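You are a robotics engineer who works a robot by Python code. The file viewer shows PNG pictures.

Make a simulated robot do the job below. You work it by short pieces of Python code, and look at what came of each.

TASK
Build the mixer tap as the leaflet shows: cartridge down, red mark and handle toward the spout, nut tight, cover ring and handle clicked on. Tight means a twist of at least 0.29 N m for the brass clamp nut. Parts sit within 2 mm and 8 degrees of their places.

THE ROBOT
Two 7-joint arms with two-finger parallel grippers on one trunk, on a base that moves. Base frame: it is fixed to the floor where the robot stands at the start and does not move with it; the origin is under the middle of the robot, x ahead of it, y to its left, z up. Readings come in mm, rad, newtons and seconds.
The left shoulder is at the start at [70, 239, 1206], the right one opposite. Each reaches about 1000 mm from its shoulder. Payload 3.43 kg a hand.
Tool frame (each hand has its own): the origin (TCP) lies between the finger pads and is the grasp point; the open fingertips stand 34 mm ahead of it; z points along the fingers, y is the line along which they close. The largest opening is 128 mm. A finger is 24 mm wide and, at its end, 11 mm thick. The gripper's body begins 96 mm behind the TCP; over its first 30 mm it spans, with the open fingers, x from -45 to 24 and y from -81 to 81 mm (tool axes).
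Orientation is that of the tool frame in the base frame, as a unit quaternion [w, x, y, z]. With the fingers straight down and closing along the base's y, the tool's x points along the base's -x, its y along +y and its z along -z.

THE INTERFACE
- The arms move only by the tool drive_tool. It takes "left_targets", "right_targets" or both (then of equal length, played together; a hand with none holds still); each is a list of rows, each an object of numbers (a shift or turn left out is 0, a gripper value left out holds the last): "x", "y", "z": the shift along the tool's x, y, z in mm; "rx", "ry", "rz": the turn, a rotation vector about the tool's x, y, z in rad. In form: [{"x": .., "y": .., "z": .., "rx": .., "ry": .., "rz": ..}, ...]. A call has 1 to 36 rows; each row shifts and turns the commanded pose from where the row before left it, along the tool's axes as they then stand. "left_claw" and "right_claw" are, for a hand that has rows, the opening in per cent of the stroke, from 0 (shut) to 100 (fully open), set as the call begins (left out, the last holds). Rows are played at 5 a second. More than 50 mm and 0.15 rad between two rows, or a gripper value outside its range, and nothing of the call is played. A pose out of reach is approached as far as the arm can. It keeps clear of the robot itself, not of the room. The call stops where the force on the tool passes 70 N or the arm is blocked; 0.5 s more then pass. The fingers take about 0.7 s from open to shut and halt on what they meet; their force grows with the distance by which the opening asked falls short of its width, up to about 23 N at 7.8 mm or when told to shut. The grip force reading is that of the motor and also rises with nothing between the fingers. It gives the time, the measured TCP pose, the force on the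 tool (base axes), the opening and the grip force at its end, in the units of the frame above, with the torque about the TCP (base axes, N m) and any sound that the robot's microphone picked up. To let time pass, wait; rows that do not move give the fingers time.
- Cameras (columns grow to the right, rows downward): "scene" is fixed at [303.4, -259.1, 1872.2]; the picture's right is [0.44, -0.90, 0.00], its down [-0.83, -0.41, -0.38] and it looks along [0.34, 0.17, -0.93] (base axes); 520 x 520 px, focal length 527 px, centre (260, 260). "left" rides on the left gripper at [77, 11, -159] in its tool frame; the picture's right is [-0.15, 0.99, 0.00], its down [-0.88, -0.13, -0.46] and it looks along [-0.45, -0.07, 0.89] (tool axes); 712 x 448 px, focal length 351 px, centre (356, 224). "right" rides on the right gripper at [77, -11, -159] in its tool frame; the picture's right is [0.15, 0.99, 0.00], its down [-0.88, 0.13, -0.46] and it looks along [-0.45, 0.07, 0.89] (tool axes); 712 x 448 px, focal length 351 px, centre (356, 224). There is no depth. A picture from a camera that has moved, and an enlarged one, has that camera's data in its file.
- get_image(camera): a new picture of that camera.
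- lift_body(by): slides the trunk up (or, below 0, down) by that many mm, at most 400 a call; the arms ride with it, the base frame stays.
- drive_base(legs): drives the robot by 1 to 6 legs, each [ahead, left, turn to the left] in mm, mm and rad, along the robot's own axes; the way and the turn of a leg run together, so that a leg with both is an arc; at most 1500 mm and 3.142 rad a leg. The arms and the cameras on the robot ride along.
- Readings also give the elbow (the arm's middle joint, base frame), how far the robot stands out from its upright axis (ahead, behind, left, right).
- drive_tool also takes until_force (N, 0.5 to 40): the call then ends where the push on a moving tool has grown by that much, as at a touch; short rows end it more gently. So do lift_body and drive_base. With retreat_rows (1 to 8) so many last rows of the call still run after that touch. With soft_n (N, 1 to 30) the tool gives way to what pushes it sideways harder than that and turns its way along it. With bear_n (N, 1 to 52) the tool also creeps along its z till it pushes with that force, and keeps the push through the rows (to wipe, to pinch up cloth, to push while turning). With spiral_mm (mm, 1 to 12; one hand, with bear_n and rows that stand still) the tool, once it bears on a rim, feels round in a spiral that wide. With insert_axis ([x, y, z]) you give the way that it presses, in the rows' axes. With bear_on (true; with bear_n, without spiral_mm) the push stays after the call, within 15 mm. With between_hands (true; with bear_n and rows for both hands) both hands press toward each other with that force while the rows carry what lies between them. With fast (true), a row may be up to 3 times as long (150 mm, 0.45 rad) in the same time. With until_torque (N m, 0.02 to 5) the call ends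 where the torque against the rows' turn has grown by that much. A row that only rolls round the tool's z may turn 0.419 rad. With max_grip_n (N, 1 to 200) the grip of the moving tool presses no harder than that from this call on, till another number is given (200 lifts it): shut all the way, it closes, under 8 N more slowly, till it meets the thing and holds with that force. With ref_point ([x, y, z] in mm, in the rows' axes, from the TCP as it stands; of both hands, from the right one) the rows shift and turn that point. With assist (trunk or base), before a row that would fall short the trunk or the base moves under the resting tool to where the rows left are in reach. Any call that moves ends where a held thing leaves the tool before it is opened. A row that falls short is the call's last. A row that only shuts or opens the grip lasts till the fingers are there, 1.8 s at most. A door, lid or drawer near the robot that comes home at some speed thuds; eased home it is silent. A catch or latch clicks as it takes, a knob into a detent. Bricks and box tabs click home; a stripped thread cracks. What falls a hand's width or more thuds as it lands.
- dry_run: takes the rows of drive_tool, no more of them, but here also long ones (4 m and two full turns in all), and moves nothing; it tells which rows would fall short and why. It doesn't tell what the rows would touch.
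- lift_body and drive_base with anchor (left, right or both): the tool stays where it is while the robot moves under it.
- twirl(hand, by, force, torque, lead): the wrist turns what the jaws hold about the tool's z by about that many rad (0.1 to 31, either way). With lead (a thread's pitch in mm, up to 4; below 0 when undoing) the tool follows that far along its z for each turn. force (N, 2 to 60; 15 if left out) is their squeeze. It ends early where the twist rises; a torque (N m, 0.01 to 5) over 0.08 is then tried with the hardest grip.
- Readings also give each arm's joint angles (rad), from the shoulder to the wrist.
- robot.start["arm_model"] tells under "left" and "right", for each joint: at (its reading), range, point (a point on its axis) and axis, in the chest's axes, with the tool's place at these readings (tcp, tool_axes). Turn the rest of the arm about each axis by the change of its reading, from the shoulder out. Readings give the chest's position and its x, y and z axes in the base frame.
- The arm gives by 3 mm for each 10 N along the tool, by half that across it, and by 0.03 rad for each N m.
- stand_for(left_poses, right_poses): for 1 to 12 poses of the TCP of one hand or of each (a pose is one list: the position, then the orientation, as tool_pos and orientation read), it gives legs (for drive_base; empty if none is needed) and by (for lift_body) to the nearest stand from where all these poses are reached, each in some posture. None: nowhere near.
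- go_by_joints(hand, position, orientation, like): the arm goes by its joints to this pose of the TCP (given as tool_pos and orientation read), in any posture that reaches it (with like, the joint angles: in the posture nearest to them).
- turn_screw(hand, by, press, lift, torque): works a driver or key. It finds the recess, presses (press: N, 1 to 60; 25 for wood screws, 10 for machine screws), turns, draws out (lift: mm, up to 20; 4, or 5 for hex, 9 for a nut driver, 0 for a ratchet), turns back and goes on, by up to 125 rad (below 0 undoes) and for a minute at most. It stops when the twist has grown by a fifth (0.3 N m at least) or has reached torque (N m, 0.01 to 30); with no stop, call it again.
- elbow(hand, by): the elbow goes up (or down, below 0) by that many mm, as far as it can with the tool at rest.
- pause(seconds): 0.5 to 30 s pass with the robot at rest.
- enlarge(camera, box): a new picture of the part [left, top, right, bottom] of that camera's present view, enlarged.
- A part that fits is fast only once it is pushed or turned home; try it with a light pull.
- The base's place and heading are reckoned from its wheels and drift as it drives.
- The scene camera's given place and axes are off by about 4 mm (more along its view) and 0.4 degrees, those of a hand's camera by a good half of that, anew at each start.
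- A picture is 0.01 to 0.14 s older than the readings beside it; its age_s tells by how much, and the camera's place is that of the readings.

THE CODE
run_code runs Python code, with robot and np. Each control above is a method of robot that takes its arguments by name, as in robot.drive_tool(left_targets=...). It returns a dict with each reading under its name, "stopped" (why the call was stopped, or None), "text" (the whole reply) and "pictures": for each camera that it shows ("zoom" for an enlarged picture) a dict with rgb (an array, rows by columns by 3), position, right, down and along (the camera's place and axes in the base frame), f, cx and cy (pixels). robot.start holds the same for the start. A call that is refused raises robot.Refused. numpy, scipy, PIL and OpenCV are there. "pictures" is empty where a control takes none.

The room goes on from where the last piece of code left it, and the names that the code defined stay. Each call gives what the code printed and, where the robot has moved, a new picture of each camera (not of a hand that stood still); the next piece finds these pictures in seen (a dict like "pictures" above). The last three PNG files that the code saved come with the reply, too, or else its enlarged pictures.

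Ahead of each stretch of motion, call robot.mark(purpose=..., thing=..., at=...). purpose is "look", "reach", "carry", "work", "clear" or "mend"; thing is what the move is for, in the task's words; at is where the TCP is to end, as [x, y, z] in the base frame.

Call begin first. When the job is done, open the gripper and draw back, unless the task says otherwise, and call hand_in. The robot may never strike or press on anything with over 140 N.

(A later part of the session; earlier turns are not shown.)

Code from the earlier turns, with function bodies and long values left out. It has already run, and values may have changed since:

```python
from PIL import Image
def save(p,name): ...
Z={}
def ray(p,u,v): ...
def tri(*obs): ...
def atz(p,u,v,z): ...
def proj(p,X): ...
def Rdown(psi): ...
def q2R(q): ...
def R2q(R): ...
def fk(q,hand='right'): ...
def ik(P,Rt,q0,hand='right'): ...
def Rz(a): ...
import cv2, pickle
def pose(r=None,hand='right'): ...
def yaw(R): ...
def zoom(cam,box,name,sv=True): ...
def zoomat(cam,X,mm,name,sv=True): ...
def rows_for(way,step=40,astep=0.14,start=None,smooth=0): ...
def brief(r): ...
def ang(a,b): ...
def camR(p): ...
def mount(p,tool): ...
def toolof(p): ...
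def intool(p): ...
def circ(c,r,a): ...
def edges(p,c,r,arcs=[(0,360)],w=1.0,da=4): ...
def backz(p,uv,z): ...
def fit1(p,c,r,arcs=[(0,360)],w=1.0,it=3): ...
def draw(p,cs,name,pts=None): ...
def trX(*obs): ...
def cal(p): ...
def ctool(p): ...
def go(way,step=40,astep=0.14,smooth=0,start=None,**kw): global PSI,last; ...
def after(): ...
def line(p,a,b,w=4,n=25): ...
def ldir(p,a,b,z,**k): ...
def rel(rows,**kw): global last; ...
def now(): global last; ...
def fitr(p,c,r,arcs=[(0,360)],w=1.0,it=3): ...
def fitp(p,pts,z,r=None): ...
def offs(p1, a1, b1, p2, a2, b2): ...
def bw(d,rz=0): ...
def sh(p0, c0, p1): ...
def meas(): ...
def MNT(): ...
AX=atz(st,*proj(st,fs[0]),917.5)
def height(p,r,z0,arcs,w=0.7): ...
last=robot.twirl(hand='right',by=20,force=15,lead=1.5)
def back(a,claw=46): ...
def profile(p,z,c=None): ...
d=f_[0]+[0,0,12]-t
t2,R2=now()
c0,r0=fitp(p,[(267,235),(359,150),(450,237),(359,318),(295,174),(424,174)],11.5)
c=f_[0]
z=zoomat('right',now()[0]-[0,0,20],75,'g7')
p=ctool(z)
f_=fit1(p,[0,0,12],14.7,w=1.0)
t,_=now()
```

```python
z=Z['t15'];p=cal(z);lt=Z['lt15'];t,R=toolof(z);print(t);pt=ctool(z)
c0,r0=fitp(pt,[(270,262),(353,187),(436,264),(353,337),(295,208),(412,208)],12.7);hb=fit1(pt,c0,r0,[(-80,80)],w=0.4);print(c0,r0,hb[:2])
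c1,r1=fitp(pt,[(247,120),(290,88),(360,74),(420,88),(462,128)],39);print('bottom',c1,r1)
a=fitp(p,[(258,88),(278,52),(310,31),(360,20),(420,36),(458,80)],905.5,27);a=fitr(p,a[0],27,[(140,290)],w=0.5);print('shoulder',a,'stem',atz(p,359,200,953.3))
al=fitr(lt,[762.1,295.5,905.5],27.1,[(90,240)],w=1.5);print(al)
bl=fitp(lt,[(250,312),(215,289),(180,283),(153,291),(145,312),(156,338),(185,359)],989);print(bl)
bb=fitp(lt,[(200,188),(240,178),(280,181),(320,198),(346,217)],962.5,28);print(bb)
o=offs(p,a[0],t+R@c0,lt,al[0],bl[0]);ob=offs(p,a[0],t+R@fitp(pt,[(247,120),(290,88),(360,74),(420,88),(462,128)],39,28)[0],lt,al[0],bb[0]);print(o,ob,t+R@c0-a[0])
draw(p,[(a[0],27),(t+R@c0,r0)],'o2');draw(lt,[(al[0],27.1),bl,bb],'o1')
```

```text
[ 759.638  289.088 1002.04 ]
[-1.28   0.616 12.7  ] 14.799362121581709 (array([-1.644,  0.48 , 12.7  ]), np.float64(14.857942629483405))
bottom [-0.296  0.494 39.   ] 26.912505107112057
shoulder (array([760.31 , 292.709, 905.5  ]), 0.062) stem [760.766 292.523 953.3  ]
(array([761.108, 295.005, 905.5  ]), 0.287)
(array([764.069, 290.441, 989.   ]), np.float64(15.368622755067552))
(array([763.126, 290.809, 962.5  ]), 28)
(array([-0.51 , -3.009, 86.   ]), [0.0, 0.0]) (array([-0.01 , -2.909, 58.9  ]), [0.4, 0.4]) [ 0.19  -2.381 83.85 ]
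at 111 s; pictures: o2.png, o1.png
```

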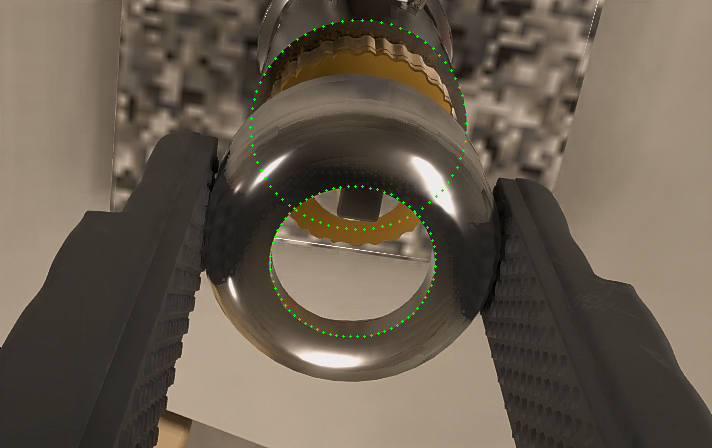

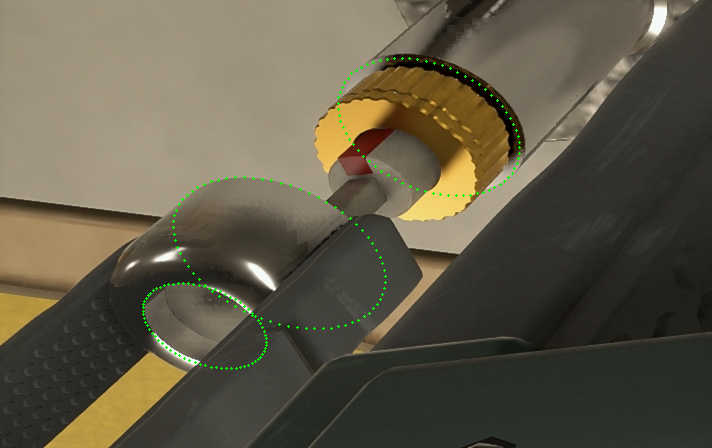

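```python
t,R=now();w=R.T@np.cross(R[:,2],[0,0,-1.]);print(w)
r1=bw([-0.1,2.6,-10]);r1.update(rx=float(w[0]),ry=float(w[1]))
rel([r1,{'z':12},{'z':8},{'z':5},{},{}],ref_point=[0,0,30])
zoomat('right',[759,293,935],80,'t16');zoom('left',[25,265,135,350],'lt16');zoom('scene',[96,118,144,166],'s16')
```

```text
[-0.003  0.008  0.   ]
t 112.1 pos [758.4 293.8 968.8] yaw 212.88 z [ 0.001 -0.002 -1.   ] F [-0.2, -0.5, 1.5] T [-0.02, -0.01, 0.0] gap 53.0 grip 22.3 stopped None
 q [1.442, 0.681, -1.347, 1.497, -1.684, 1.702, -2.313] chest [48.5, 128.8, 1204.5]
 > right joints allow a turn about the tool's z of: [5.411, -0.524]
 cam-derived [758.555 293.547 968.109] yaw 212.88 [ 0.001 -0.001 -1.   ]
at 112 s; pictures: scene, right, t16.png, lt16.png, s16.png
```

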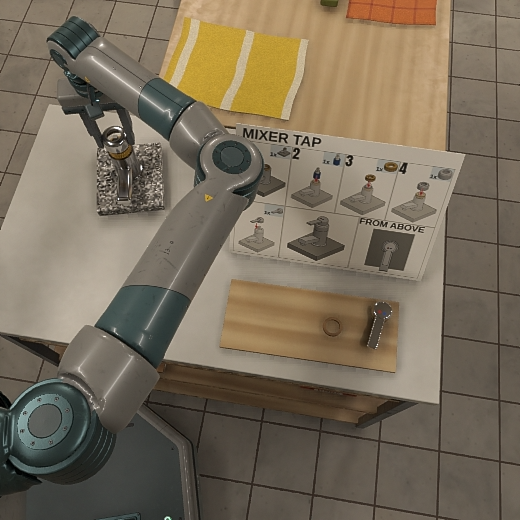

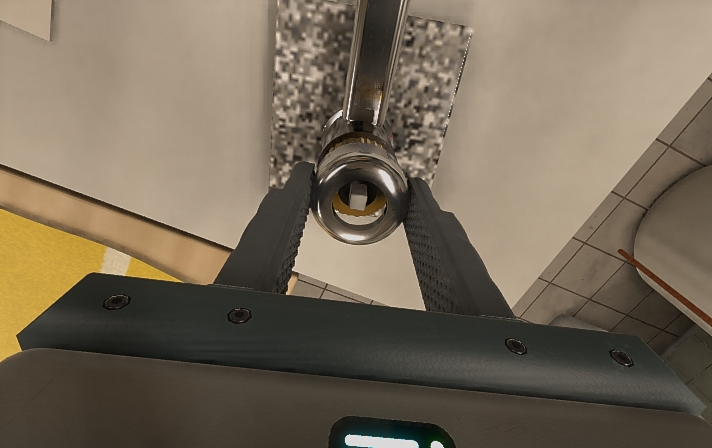

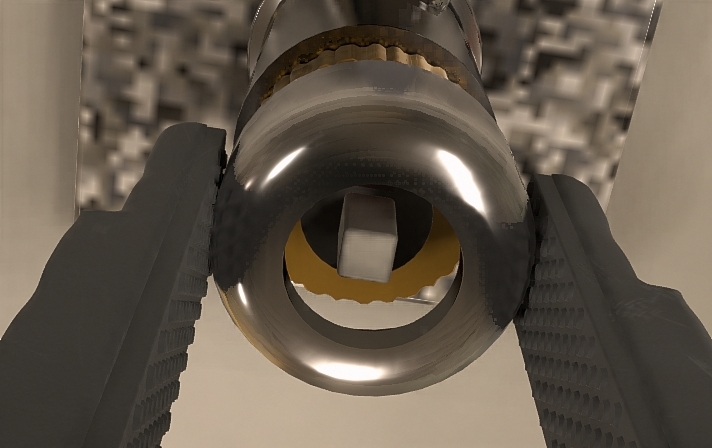

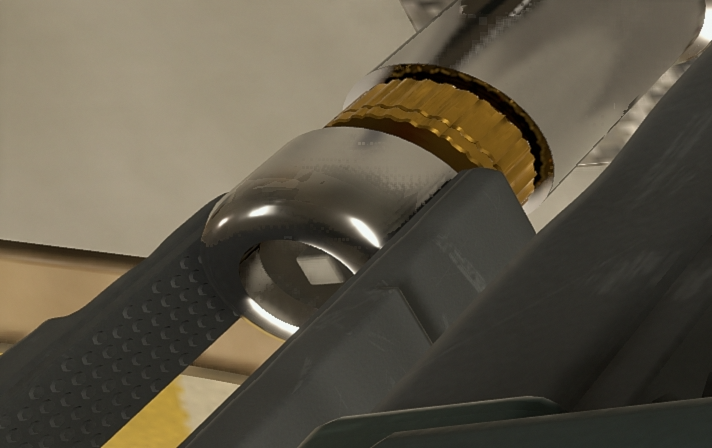

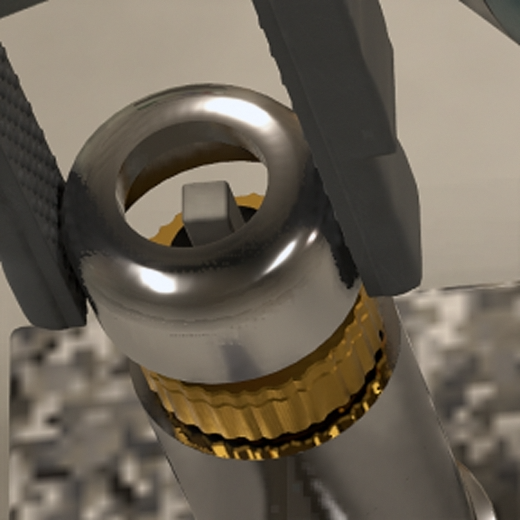

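```python
z=Z['t16'];p=cal(z);lt=Z['lt16'];s=Z['s16'];t,R=toolof(z);print(t)
a=fitp(p,[(236,118),(262,72),(300,41),(365,25),(430,40),(480,88)],905.5,27);a=fitr(p,a[0],27,[(140,290)],w=0.5);print('shoulder',a,'stem',atz(p,366,256,953.3))
hb=fitp(p,[(283,268),(372,185),(463,268),(372,349),(309,209),(437,209)],956);print(hb)
bb=fitp(p,[(262,103),(305,73),(375,59),(440,76),(485,118)],929.5,27.3);bb=fitr(p,bb[0],27.3,[(155,275)],w=0.5);print(bb)
al=fitp(lt,[(347,103),(375,71),(415,64),(465,73),(520,108),(548,150),(553,178)],905.5,27.1);al=fitr(lt,al[0],27.1,[(90,220)],w=0.4);print(al)
bl=fitp(lt,[(298,137),(340,126),(390,133),(430,152),(455,173)],929.5,27.4);bl=fitr(lt,bl[0],27.4,[(150,235)],w=0.5);print(bl)
bs=fitp(s,[(120,352),(170,378),(230,384),(290,368),(335,335),(358,298)],929.5,27.3);bs=fit1(s,bs[0],27.3,[(165,290)],w=0.6);print(bs[:2])
hs=fitp(s,[(115,190),(150,132),(205,119),(268,175),(240,228),(178,247)],956);print(hs)
A0=np.r_[AX[:2],905.5]
print(offs(p,a[0],bb[0],lt,al[0],bl[0]),offs(s,A0,bs[0],lt,al[0],bl[0]),offs(p,a[0],hb[0],s,A0,hs[0]))
draw(s,[bs[:2],hs,(A0,27)],'o2');draw(lt,[(al[0],27.1),(bl[0],27.4)],'o1')
```

```text
[758.71  293.295 967.418]
shoulder (array([758.859, 292.718, 905.5  ]), 0.038) stem [759.164 292.478 953.3  ]
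(array([759.386, 294.156, 956.   ]), np.float64(14.632602671437882))
(array([759.131, 293.885, 929.5  ]), 0.039)
(array([760.91 , 295.937, 905.5  ]), 0.068)
(array([764.118, 294.874, 929.5  ]), 0.049)
(array([752.737, 302.861, 929.5  ]), np.float64(26.985034342009428))
(array([753.337, 303.546, 956.   ]), np.float64(14.669882511116413))
(array([-0.559,  0.482, 27.   ]), [0.1, 0.1]) (array([-0.602,  0.607, 26.9  ]), [0.1, 0.1]) (array([-1.159, -0.218, 55.8  ]), [0.1, 0.1])
at 112 s; pictures: o2.png, o1.png
```

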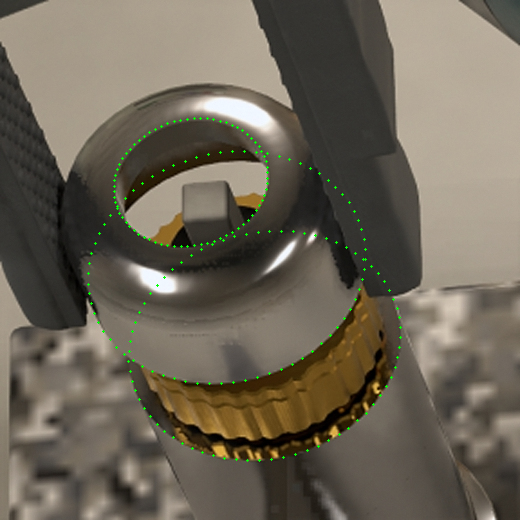

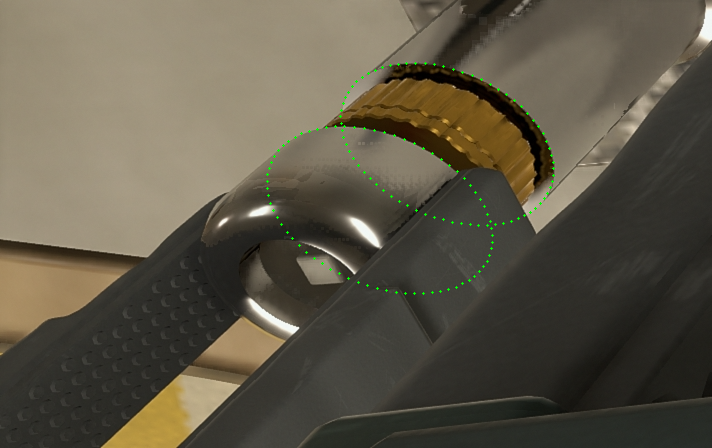

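```python
rel([bw([0.55,-0.55,-2]),bw([0,0,-3]),bw([0,0,-2.5])]+[bw([0,0,-2.5])]*10,until_force=6)
zoom('left',[25,265,135,350],'lt17');zoom('scene',[96,118,144,166],'s17')
```

```text
t 115.2 pos [758.  293.2 939.8] yaw 212.88 z [ 0.001 -0.002 -1.   ] F [-0.4, -0.5, 0.8] T [0.0, -0.05, -0.01] gap 53.0 grip 23.3 stopped stopped in row 13 (right hand): the force on the tool changed by as much as was asked; the commanded pose now lies on the row's line, as far along as the tool got
 q [1.405, 0.682, -1.36, 1.494, -1.71, 1.663, -2.32] chest [48.4, 128.8, 1204.5]
 > right joints allow a turn about the tool's z of: [5.411, -0.524]
 > heard: snap
 > stopped in row 13 (right hand): the force on the tool changed by as much as was asked; the commanded pose now lies on the row's line, as far along as the tool got
 cam-derived [758.947 293.666 940.507] yaw 212.88 [-0.    -0.001 -1.   ]
at 115 s; pictures: scene, right, lt17.png, s17.png
```

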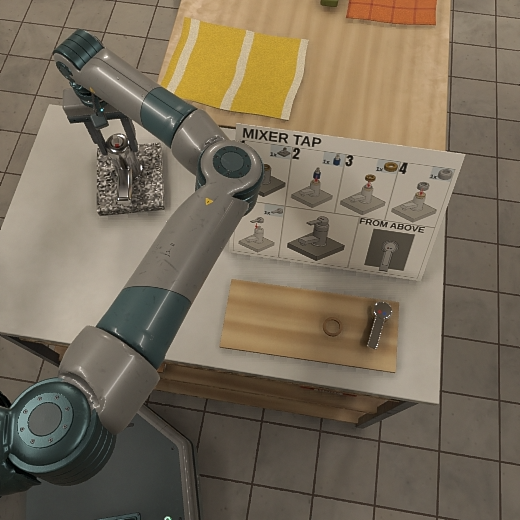

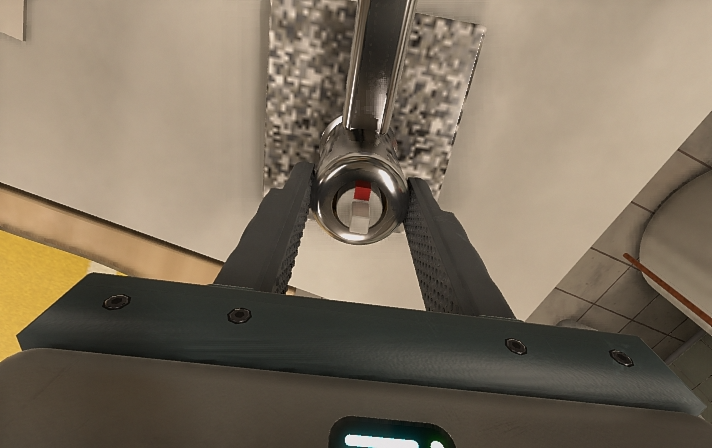

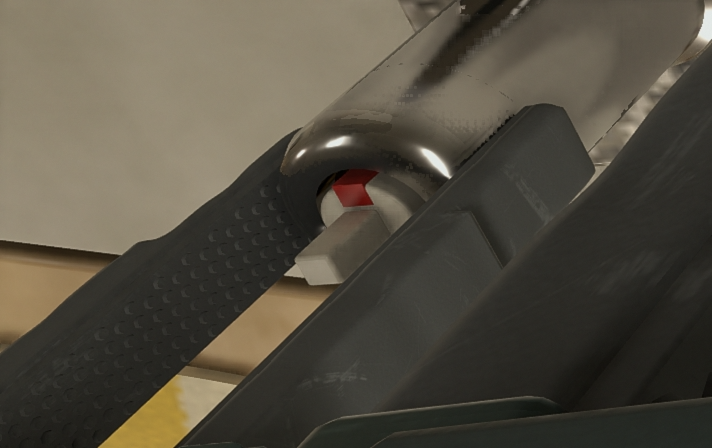

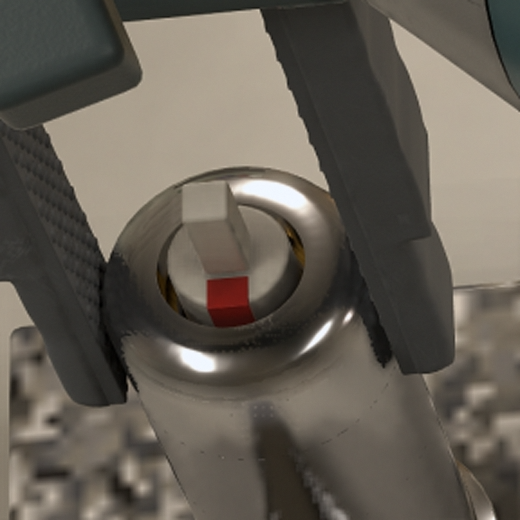

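```python
robot.mark(purpose='work',thing='cover ring',at=[758.5,293.4,941])
rel([{'z':-0.7},{'z':-0.7},{},{},{}])
zoom('scene',[96,118,144,166],'s18')
obs=[];obr=[]
for k in ('h1','h4','h5'):
    p=cal(Z[k]);im=p['rgb'].astype(int)
    for m,o in (((im[...,2]>im[...,0]+25)&(im[...,2]>im[...,1]+25),obs),((im[...,0]>im[...,1]*2.2)&(im[...,0]>im[...,2]*2.2)&(im[...,0]>70),obr)):
        nl,lab,stt,cen=cv2.connectedComponentsWithStats(m.astype(np.uint8));e=proj(p,[690,-350,833])
        i=min([j for j in range(1,nl) if stt[j,4]>100],key=lambda j:np.linalg.norm(cen[j]-e));o.append((p,*(cen[i]+.5)))
B=tri(*obs);Rd=tri(*obr);print(B,Rd,ang(B[0],Rd[0])+90)
save(Z['h5'],'h5.png')
```

```text
t 116.3 pos [758.  293.2 939.8] yaw 212.88 z [ 0.001 -0.002 -1.   ] F [2.3, 0.2, -3.5] T [-0.01, 0.01, 0.01] gap 53.0 grip 23.1 stopped None
 q [1.407, 0.682, -1.36, 1.499, -1.712, 1.665, -2.314] chest [50.8, 129.8, 1203.4]
 > right joints allow a turn about the tool's z of: [5.411, -0.524]
 cam-derived [758.931 293.706 940.535] yaw 212.88 [ 0.    -0.001 -1.   ]
(array([ 690.4, -356.2,  834.5]), [0.6, 0.4, 0.4]) (array([ 689.7, -346.4,  834.1]), [0.7, 0.5, 0.5]) 184.0856167799745
at 116 s; pictures: scene, s18.png, h5.png
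```

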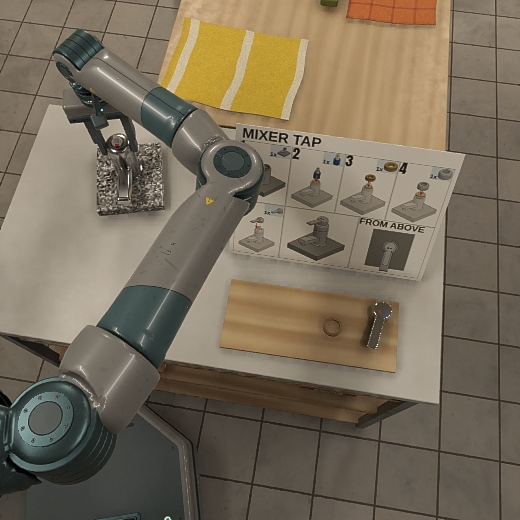

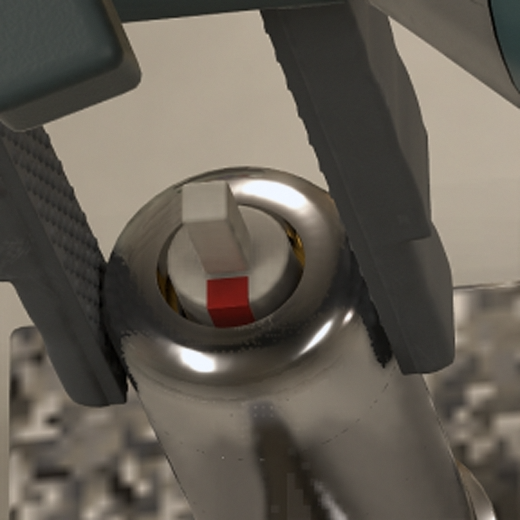

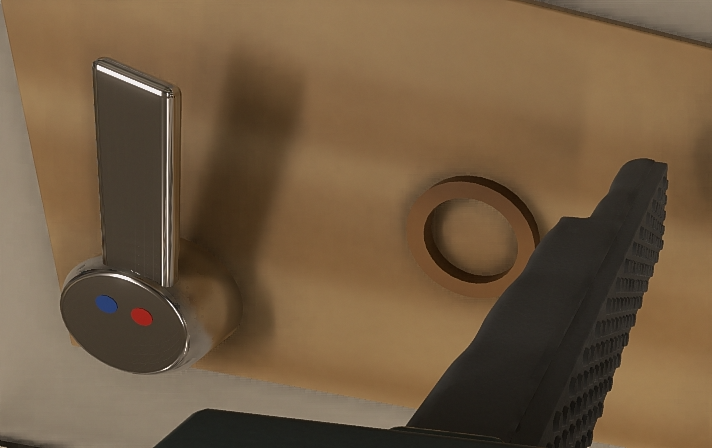

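```python
p=cal(Z['h4']);hc=fitp(p,[(310,333),(365,282),(431,338),(375,391),(325,298),(415,378)],833.5);print(hc)
HC=hc[0]
robot.mark(purpose='clear',thing='cover ring',at=[759,293,1003])
rel([{'z':0.5},{'z':-2},{'z':-24},{'z':-37}],right_claw=56)
zoomat('right',[759,293,940],75,'t19');zoom('left',[25,265,135,350],'lt19')
way=[([738,235,1010],211),([665,-60,990],198),([690,-325,935],185),([HC[0],HC[1],895],184,25)]
rows,_=rows_for(way,smooth=2);tx=robot.dry_run(right_targets=rows)['text'];print(len(rows),tx)
if 'every row' in tx:
    robot.mark(purpose='reach',thing='handle',at=[float(HC[0]),float(HC[1]),844])
    go(way,smooth=2,right_claw=48)
    zoomat('right',[660,-353,830],140,'h6')
```

```text
(array([ 695.421, -350.547,  833.5  ]), np.float64(17.88299042769984))
t 118.8 pos [ 757.6  294.2 1005.5] yaw 212.88 z [-0.002 -0.001 -1.   ] F [0.6, 0.8, -0.7] T [0.02, 0.02, -0.02] gap 71.9 grip 0.1 stopped None
 q [1.492, 0.677, -1.328, 1.496, -1.649, 1.756, -2.309] chest [49.2, 129.8, 1203.4]
 > right joints allow a turn about the tool's z of: [5.236, -0.524]
 cam-derived [ 757.576  294.476 1005.451] yaw 212.95 [-0.001  0.    -1.   ]
19 every row is in reach
t 123.3 pos [ 698.3 -353.2  894.1] yaw 184.36 z [-0.008  0.002 -1.   ] F [1.0, -1.3, -0.3] T [0.02, 0.01, -0.01] gap 61.0 grip 0.0 stopped None
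 q [1.267, 1.913, -1.602, 1.676, -1.496, 1.25, -2.866] chest [49.3, 126.3, 1205.5]
 > right joints allow a turn about the tool's z of: [5.76, 0.0]
 cam-derived [ 698.49  -353.137  894.138] yaw 184.35 [-0.007  0.001 -1.   ]
at 123 s; pictures: scene, right, t19.png, lt19.png, h6.png
```

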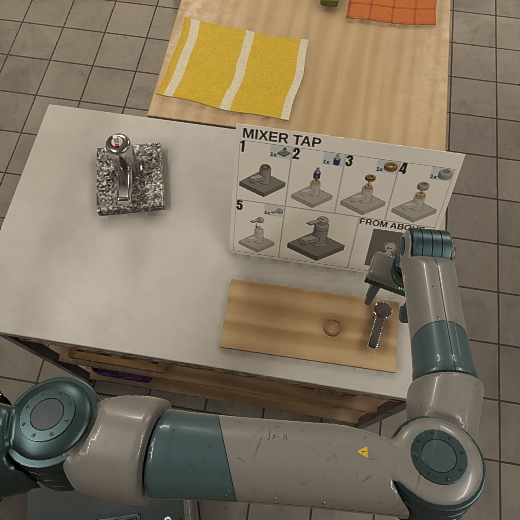

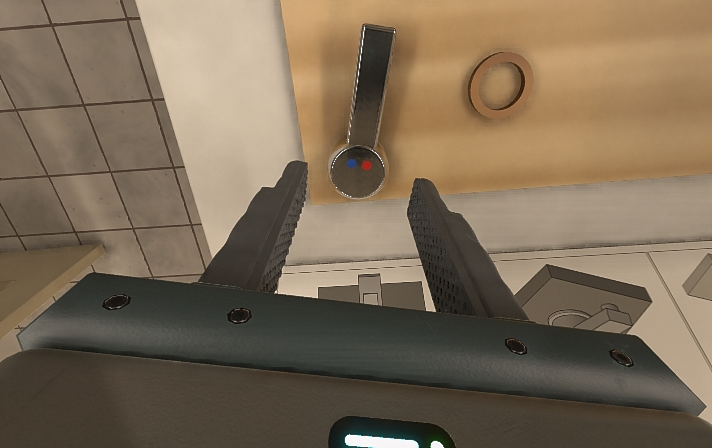

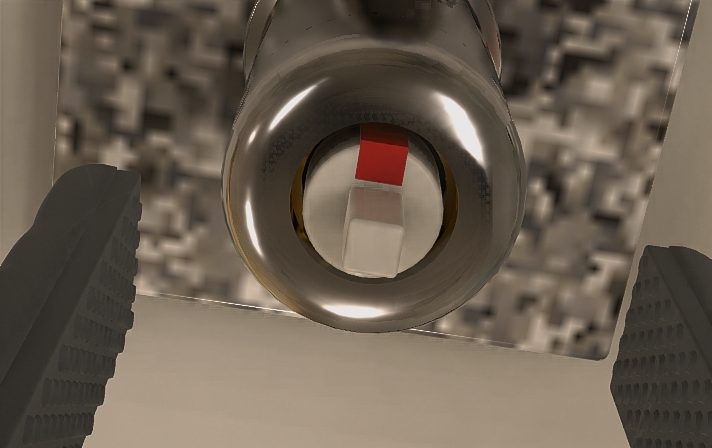

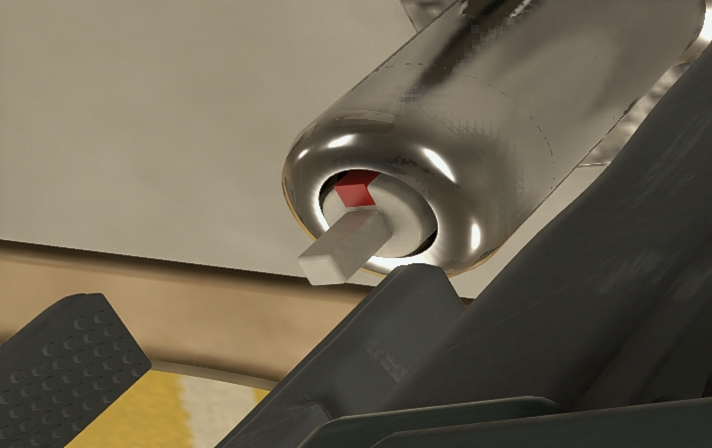

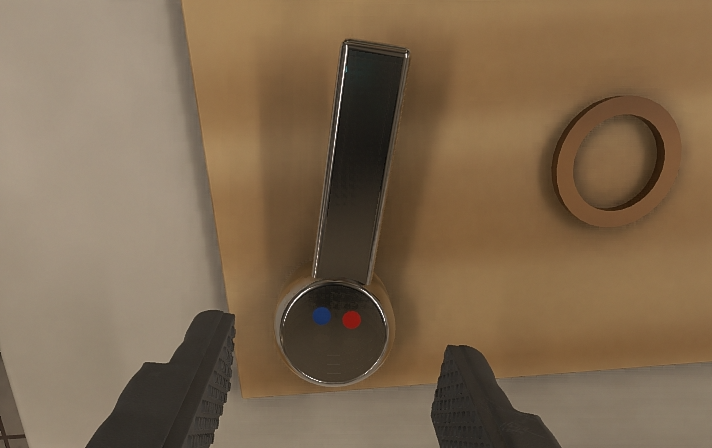

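```python
z=zoomat('right',[695,-351,825],60,'h7');p=cal(z);print(toolof(z))
zoomat('scene',[680,-347,820],110,'sh')
p5=cal(Z['h5']);c5=fitp(p5,[(62,305),(105,272),(160,290),(190,338),(140,373),(85,348)],833.5);print(c5)
im=p5['rgb'][200:400,30:280];Image.fromarray(im).resize((1000,800),Image.LANCZOS).save('h5c.png')
for uv in [(241,310),(215,252),(222,342)]:
    print([round(float(np.linalg.norm(atz(p5,*uv,zz)[:2]-c5[0][:2])),1) for zz in (804,810,816,822)])
```

```text
(array([ 698.68 , -353.074,  894.175]), array([[-0.997, -0.076, -0.007],
       [-0.076,  0.997,  0.001],
       [ 0.007,  0.001, -1.   ]]))
(array([ 695.718, -350.537,  833.5  ]), np.float64(18.0110540735648))
[16.6, 19.0, 22.7, 27.1]
[15.7, 21.0, 26.4, 31.7]
[23.4, 21.0, 20.3, 21.4]
at 123 s; pictures: h7.png, sh.png, h5c.png
```

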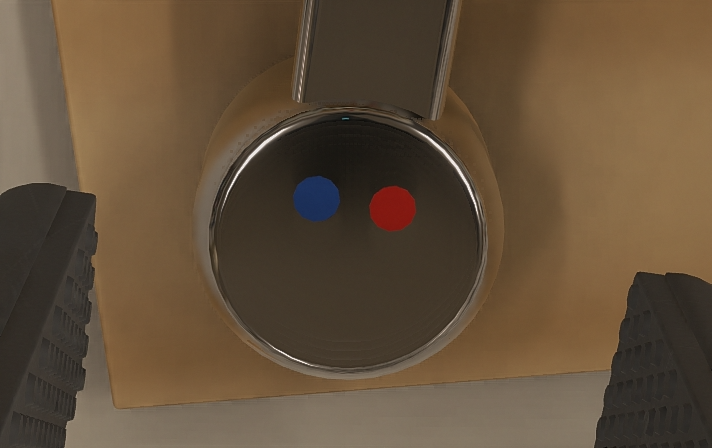

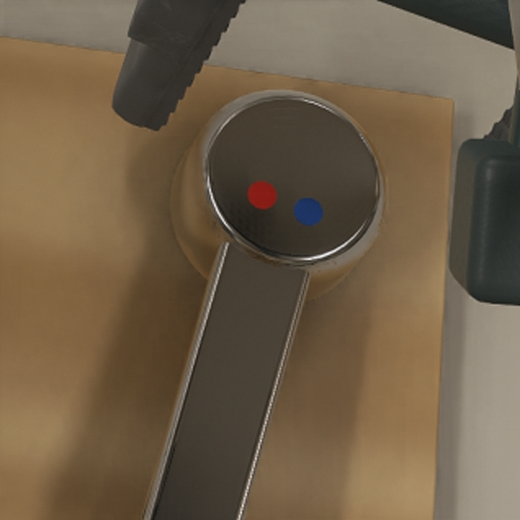

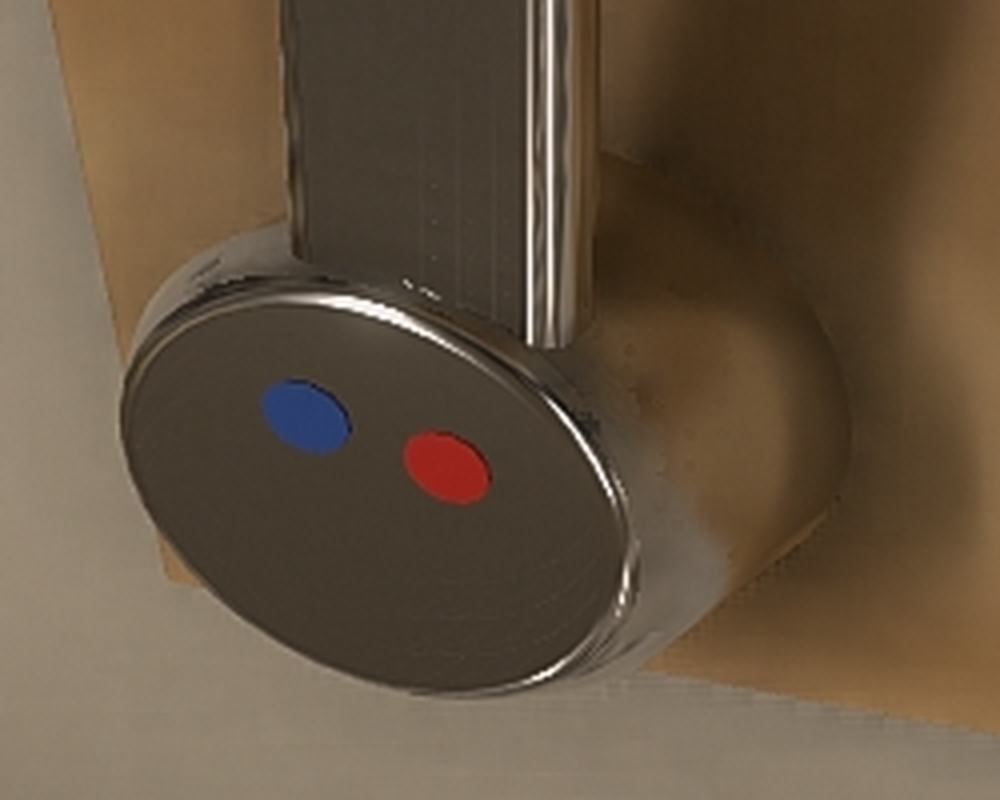

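```python
c7=fitp(p,[(213,245),(345,113),(482,245),(350,368),(255,148),(443,150)],833.5);print(c7);c=c7[0]
draw(p,[c7,(c-[0,0,10],21),(c-[0,0,23],21)],'o1')
cc=c5[0];q=dict(p5);q['rgb']=np.array(Image.fromarray(p5['rgb'][200:400,30:280]).resize((1000,800),Image.LANCZOS));q['f']=p5['f']*4;q['cx']=(p5['cx']-30)*4;q['cy']=(p5['cy']-200)*4
draw(q,[c5,(cc-[0,0,10],21),(cc-[0,0,23],21)],'o2')
zoom('scene',[295,208,340,253],'leafh')
p6=cal(Z['h6']);print('lever',ldir(p6,(313,270),(343,48),835),ldir(p6,(373,275),(410,55),835),ang(atz(p,316.5,199,834),atz(p,392.5,208.5,834))+90)
print('lever tip',tri((p6,377,47),(p5,135,74)))
```

```text
(array([ 697.36 , -353.773,  833.5  ]), np.float64(17.383360461607))
lever 184.23327361076386 184.65135193816718 185.37773133778865
lever tip (array([ 614.1, -360.8,  837. ]), [0.0, 0.0])
at 123 s; pictures: o1.png, o2.png, leafh.png
```

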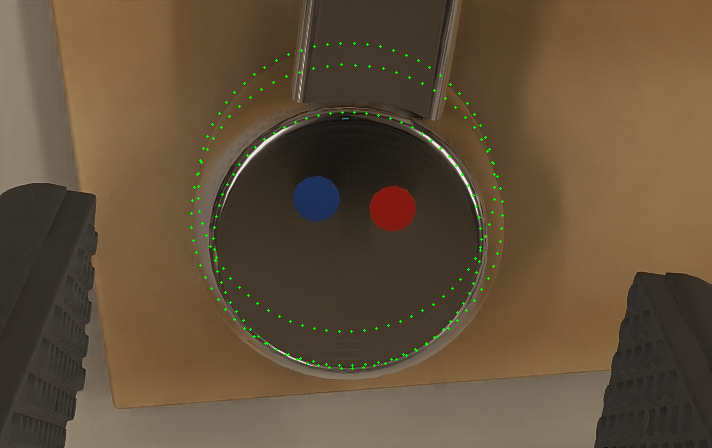

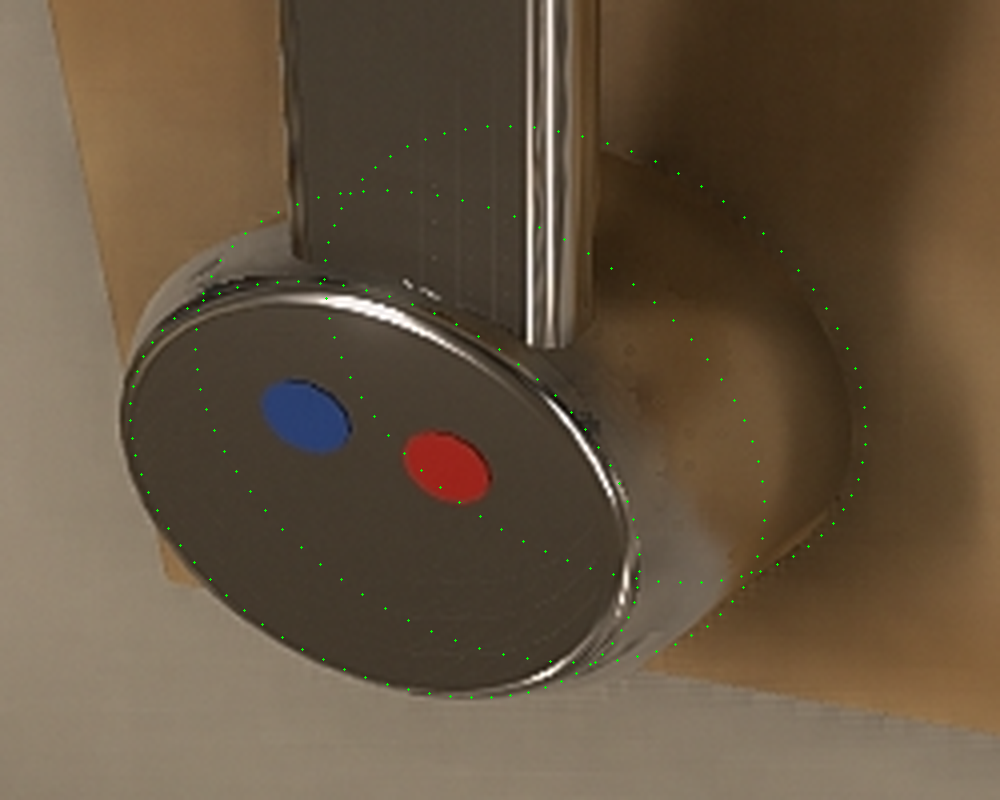

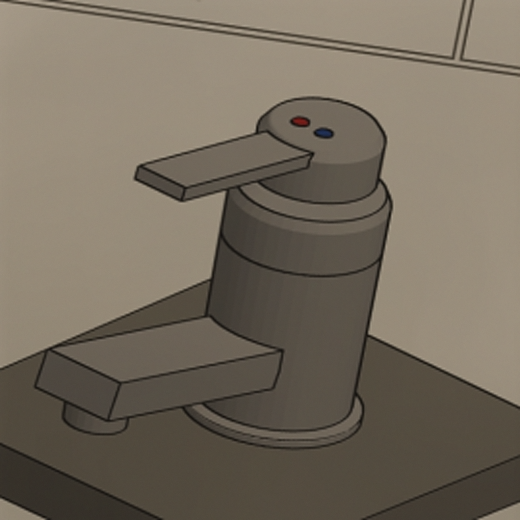

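```python
t,R=toolof(Z['h7']);d=c+[0,0,13.2]-t;print(d)
_,Rn=now();w=Rn.T@np.cross(Rn[:,2],[0,0,-1.])
r1=bw([d[0],d[1],-22]);r1.update(rx=float(w[0]),ry=float(w[1]));rest=-d[2]-22
rel([r1,{'z':rest*0.6},{'z':rest*0.4},{}])
z=zoomat('right',[695,-352,828],62,'h8');p=ctool(z)
def dots(p,zz,near):
    im=p['rgb'].astype(int);out=[]
    for m in ((im[...,2]>im[...,0]+20)&(im[...,2]>im[...,1]+20),(im[...,0]>im[...,1]*2.0)&(im[...,0]>im[...,2]*2.0)&(im[...,0]>60)):
        nl,lab,stt,cen=cv2.connectedComponentsWithStats(m.astype(np.uint8));e=proj(p,near)
        i=min([j for j in range(1,nl) if stt[j,4]>60],key=lambda j:np.linalg.norm(cen[j]-e));out.append(atz(p,*(cen[i]+.5),zz))
    return np.array(out)
D7=dots(cal(Z['h7']),833.7,c);print('dots to centre',c-D7.mean(0),np.linalg.norm(D7[0]-D7[1]))
D=dots(p,13,[5,0,13]);print(D,D.mean(0),np.linalg.norm(D[0]-D[1]))
```

```text
[ -1.321  -0.699 -47.475]
t 124.4 pos [ 698.1 -352.3  846. ] yaw 184.13 z [ 0.004  0.    -1.   ] F [0.6, 0.3, -0.2] T [0.02, 0.02, 0.02] gap 61.0 grip 0.1 stopped None
 q [1.234, 1.878, -1.707, 1.655, -1.504, 1.101, -2.855] chest [49.6, 126.2, 1205.5]
 > right joints allow a turn about the tool's z of: [5.76, 0.0]
 cam-derived [ 697.633 -352.939  846.429] yaw 184.17 [ 0.004 -0.001 -1.   ]
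dots to centre [ 5.643  0.359 -0.2  ] 9.846968900492719
[[ 6.711 -5.168 13.   ]
 [ 6.852  4.627 13.   ]] [ 6.782 -0.27  13.   ] 9.796385345638686
at 124 s; pictures: scene, right, h8.png
```

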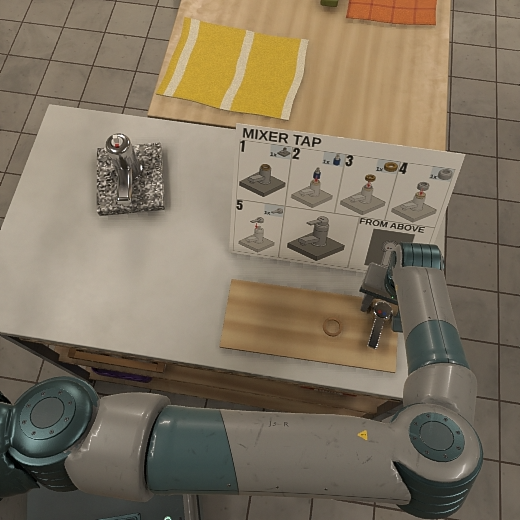

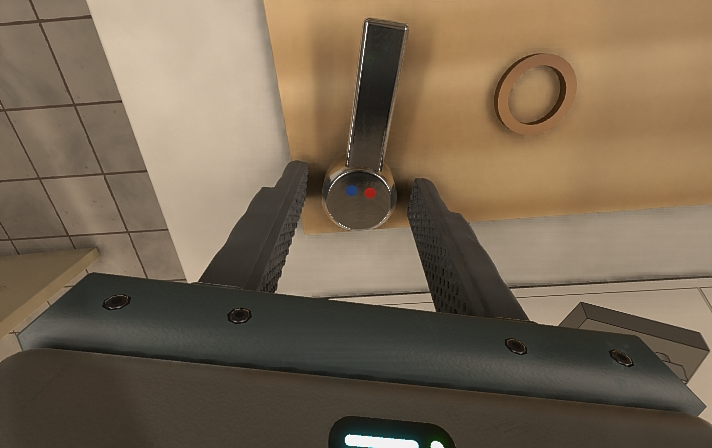

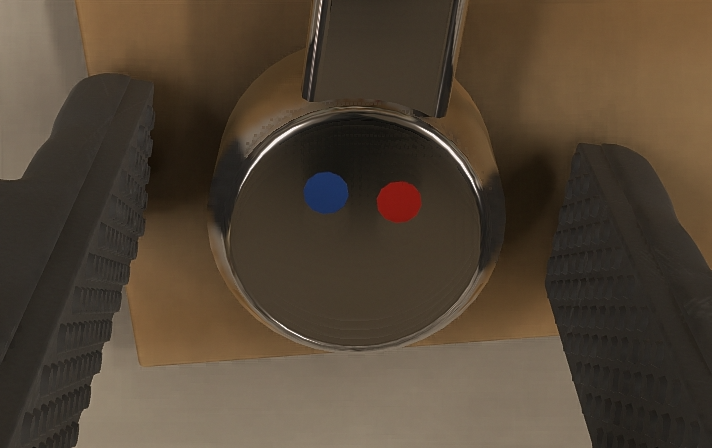

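```python
rel([{'x':1.0,'y':-0.4},{}],right_claw=0)
assert 38<last['right_finger_gap']<44
zoom('right',[180,10,550,240],'h9',False)
robot.mark(purpose='carry',thing='handle',at=[759,293,970])
rel([{'z':-5},{'z':-10},{'z':-14},{'z':-20}])
zoom('right',[180,10,550,240],'h10')
for k in ('h9','h10'): print(dots(ctool(Z[k]),13,[5,0,13]))
```

```text
t 125.3 pos [ 696.2 -353.3  847.2] yaw 184.13 z [ 0.004  0.    -1.   ] F [1.0, -0.9, 1.4] T [0.01, -0.04, 0.02] gap 39.9 grip 23.3 stopped None
 q [1.232, 1.88, -1.707, 1.656, -1.504, 1.101, -2.854] chest [49.4, 126.2, 1205.5]
 > right joints allow a turn about the tool's z of: [5.76, 0.0]
 cam-derived [ 696.365 -353.052  847.063] yaw 184.17 [ 0.004 -0.001 -1.   ]
t 126.8 pos [ 696.7 -352.8  895.1] yaw 184.13 z [ 0.002  0.002 -1.   ] F [-0.7, -0.5, -1.5] T [-0.03, -0.06, -0.02] gap 39.9 grip 23.6 stopped None
 q [1.262, 1.925, -1.595, 1.691, -1.503, 1.241, -2.855] chest [48.7, 126.7, 1203.2]
 > right joints allow a turn about the tool's z of: [5.76, 0.0]
 cam-derived [ 697.198 -353.17   895.218] yaw 184.19 [ 0.002 -0.    -1.   ]
[[ 6.276 -5.096 13.   ]
 [ 6.437  4.698 13.   ]]
[[ 6.264 -5.081 13.   ]
 [ 6.401  4.702 13.   ]]
at 127 s; pictures: scene, right, h10.png
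```

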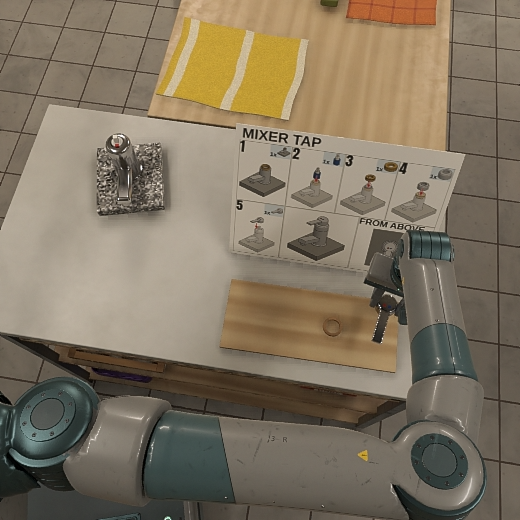

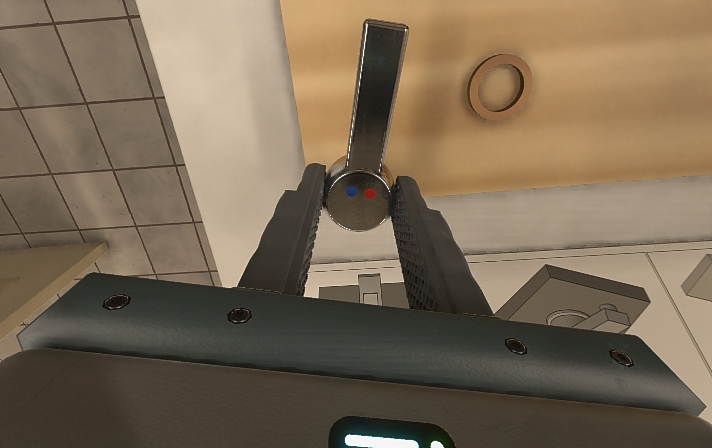

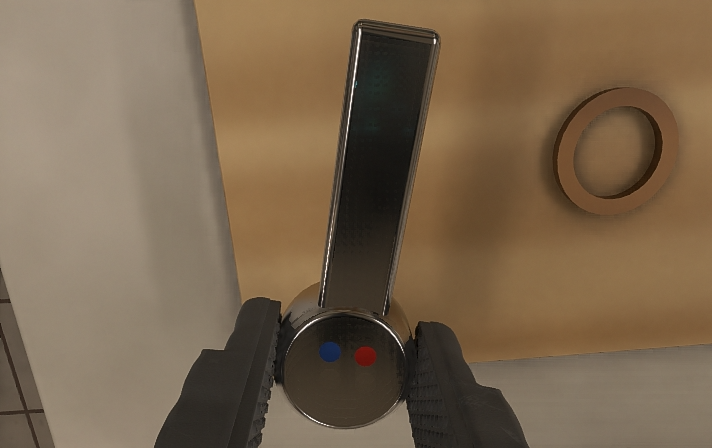

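```python
p=cal(Z['t19']);print('stem dir',ldir(p,(355,179),(402,186),935)+90,ldir(p,(343,272),(394,277),952)+90,'slab',ldir(p,(140,293),(280,309),812)+90,ldir(p,(440,331),(590,357),812)+90)
p=cal(Z['t14']);print('stem dir',ldir(p,(354,207),(400,219),935)+90,ldir(p,(337,295),(383,307),952)+90)
p=cal(Z['t10']);print('stem dir',ldir(p,(402,219),(405,268),935)+90,ldir(p,(405,268),(448,264),935),ldir(p,(342,327),(400,322),952))
p=ctool(Z['h10']);print('lever in tool',ldir(p,(319,298),(352,30),13),ldir(p,(390,302),(440,42),13))
go([([688,-320,950],185),([668,-60,1005],197),([735,235,1028],210),([759,293,1016],211.8)],smooth=2)
zoomat('right',[759,293,965],90,'t20');zoom('left',[0,255,140,365],'lt20');zoom('scene',[85,100,155,170],'s20')
```

```text
stem dir 211.96740306050125 216.53339824353077 slab 211.15078527398848 210.15652576737972
stem dir 212.0518417444209 219.2383324343374
stem dir 211.28775745621436 211.38556189998428 211.72661100125157
lever in tool 358.2754967312597 2.1851300495098536
t 131.2 pos [ 758.8  295.3 1018. ] yaw 211.80 z [ 0.002 -0.001 -1.   ] F [-0.5, -0.2, -0.1] T [0.06, -0.01, 0.0] gap 39.9 grip 23.4 stopped None
 q [1.522, 0.679, -1.344, 1.494, -1.632, 1.759, -2.286] chest [49.9, 127.5, 1204.9]
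 > right joints allow a turn about the tool's z of: [5.236, -0.698]
 cam-derived [ 758.685  294.371 1018.03 ] yaw 211.72 [ 0.003 -0.    -1.   ]
at 131 s; pictures: scene, right, t20.png, lt20.png, s20.png
```

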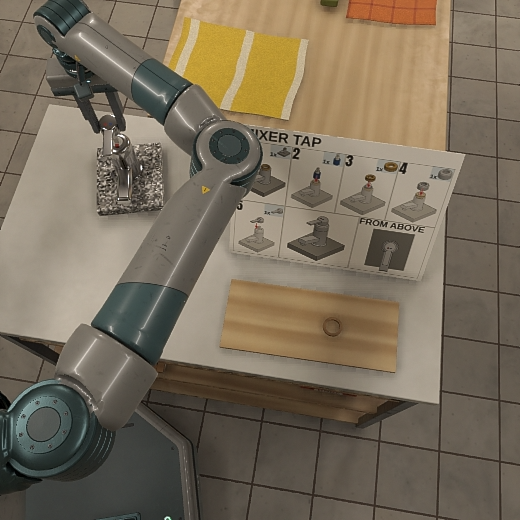

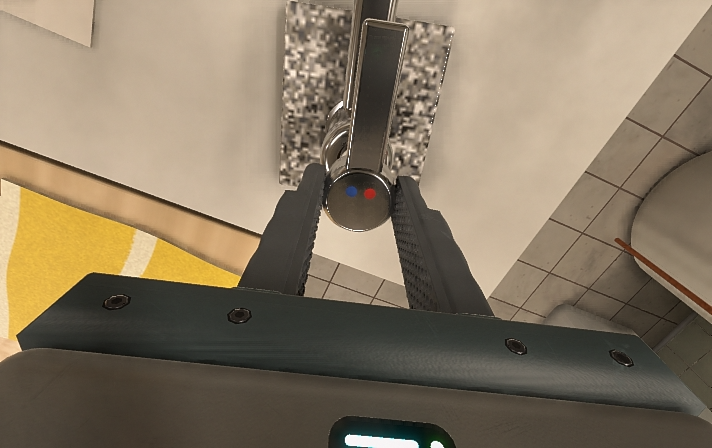

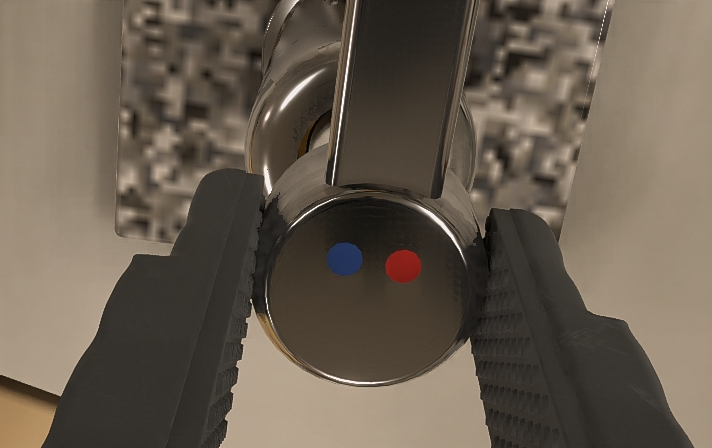

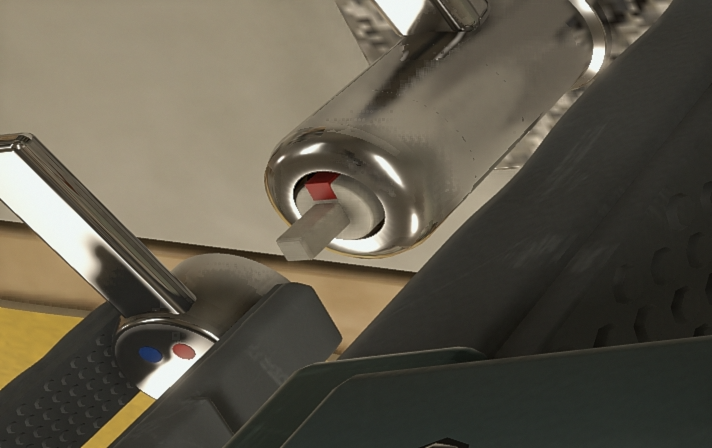

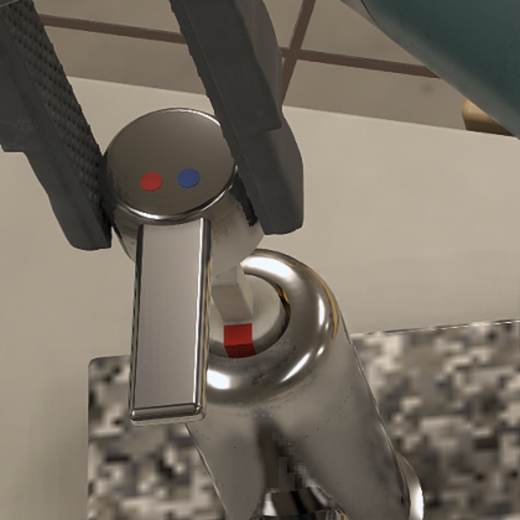

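```python
lt=zoom('left',[5,285,110,358],'lt20b');s=zoom('scene',[92,110,140,158],'s20b')
print(lt['f'],s['f'])
zoom('scene',[355,285,410,340],'sb')
```

```text
2152.0 5713.0
at 131 s; pictures: lt20b.png, s20b.png, sb.png
```

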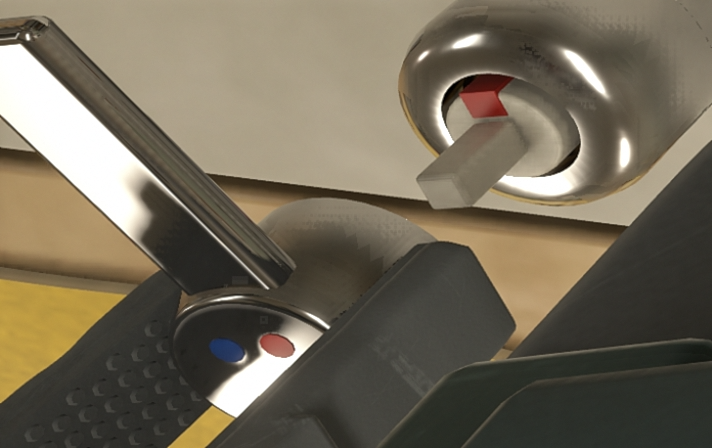

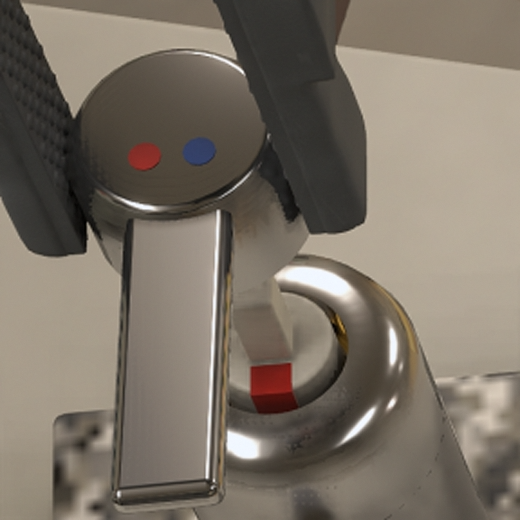

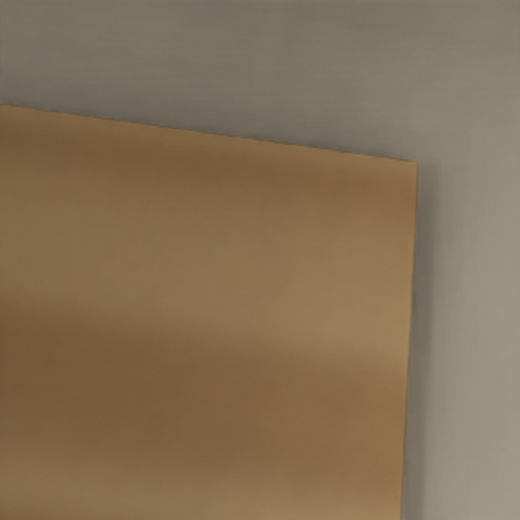

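```python
ST=atz(Z['s18'],205.5,199.5,953.3);print('stem top (scene)',ST,'axis',AX, atz(Z['s11'],186,130.5,953.3))
def hub_off(s,lt,sd,ld,lstem):
    al=atz(lt,*lstem,953.3);out=[]
    for a_,b_ in zip(sd,ld):
        o,res=offs(s,ST,atz(s,*a_,990),lt,al,atz(lt,*b_,990));out.append(o);print(o,res)
    m=np.mean(out,0);a=np.radians(212);return m-5.6*np.array([np.cos(a),np.sin(a),0])
o=hub_off(s,lt,[(199.5,152),(144,157)],[(226.5,351),(276.5,345.5)],(441.5,193));print('hub top centre rel. stem top',o)
top=fitp(s,[(77,135),(110,72),(172,50),(230,66),(268,135),(232,192),(165,210),(105,190)],953.3+o[2]);print(top[0]-ST,top[1])
al=atz(lt,441.5,193,953.3)
draw(lt,[(al+o,17.7),(al+o-[0,0,22],20.8),(al+o-[0,0,30],20.8)],'o1');draw(s,[(ST+o,17.7),(ST+o-[0,0,22],20.8),(ST+o-[0,0,30],20.8)],'o2')
print('lever dir',ldir(s,(123,235),(112,490),1008),ldir(s,(232,235),(225,490),1008),'stem/mark',ldir(s,(250,366),(291,363),935)+90)
```

```text
stem top (scene) [752.552 300.669 953.3  ] axis [751.802 300.493 917.5  ] [752.335 300.398 953.3  ]
[-2.652 -5.369 48.3  ] [0.0, 0.0]
[-8.252  2.931 48.4  ] [0.1, 0.1]
hub top centre rel. stem top [-0.703  1.749 48.35 ]
[-0.707  1.523 48.35 ] 17.739665847687416
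lever dir 210.28130842410678 211.68602378270455 stem/mark 392.6765312602112
at 131 s; pictures: o1.png, o2.png
```

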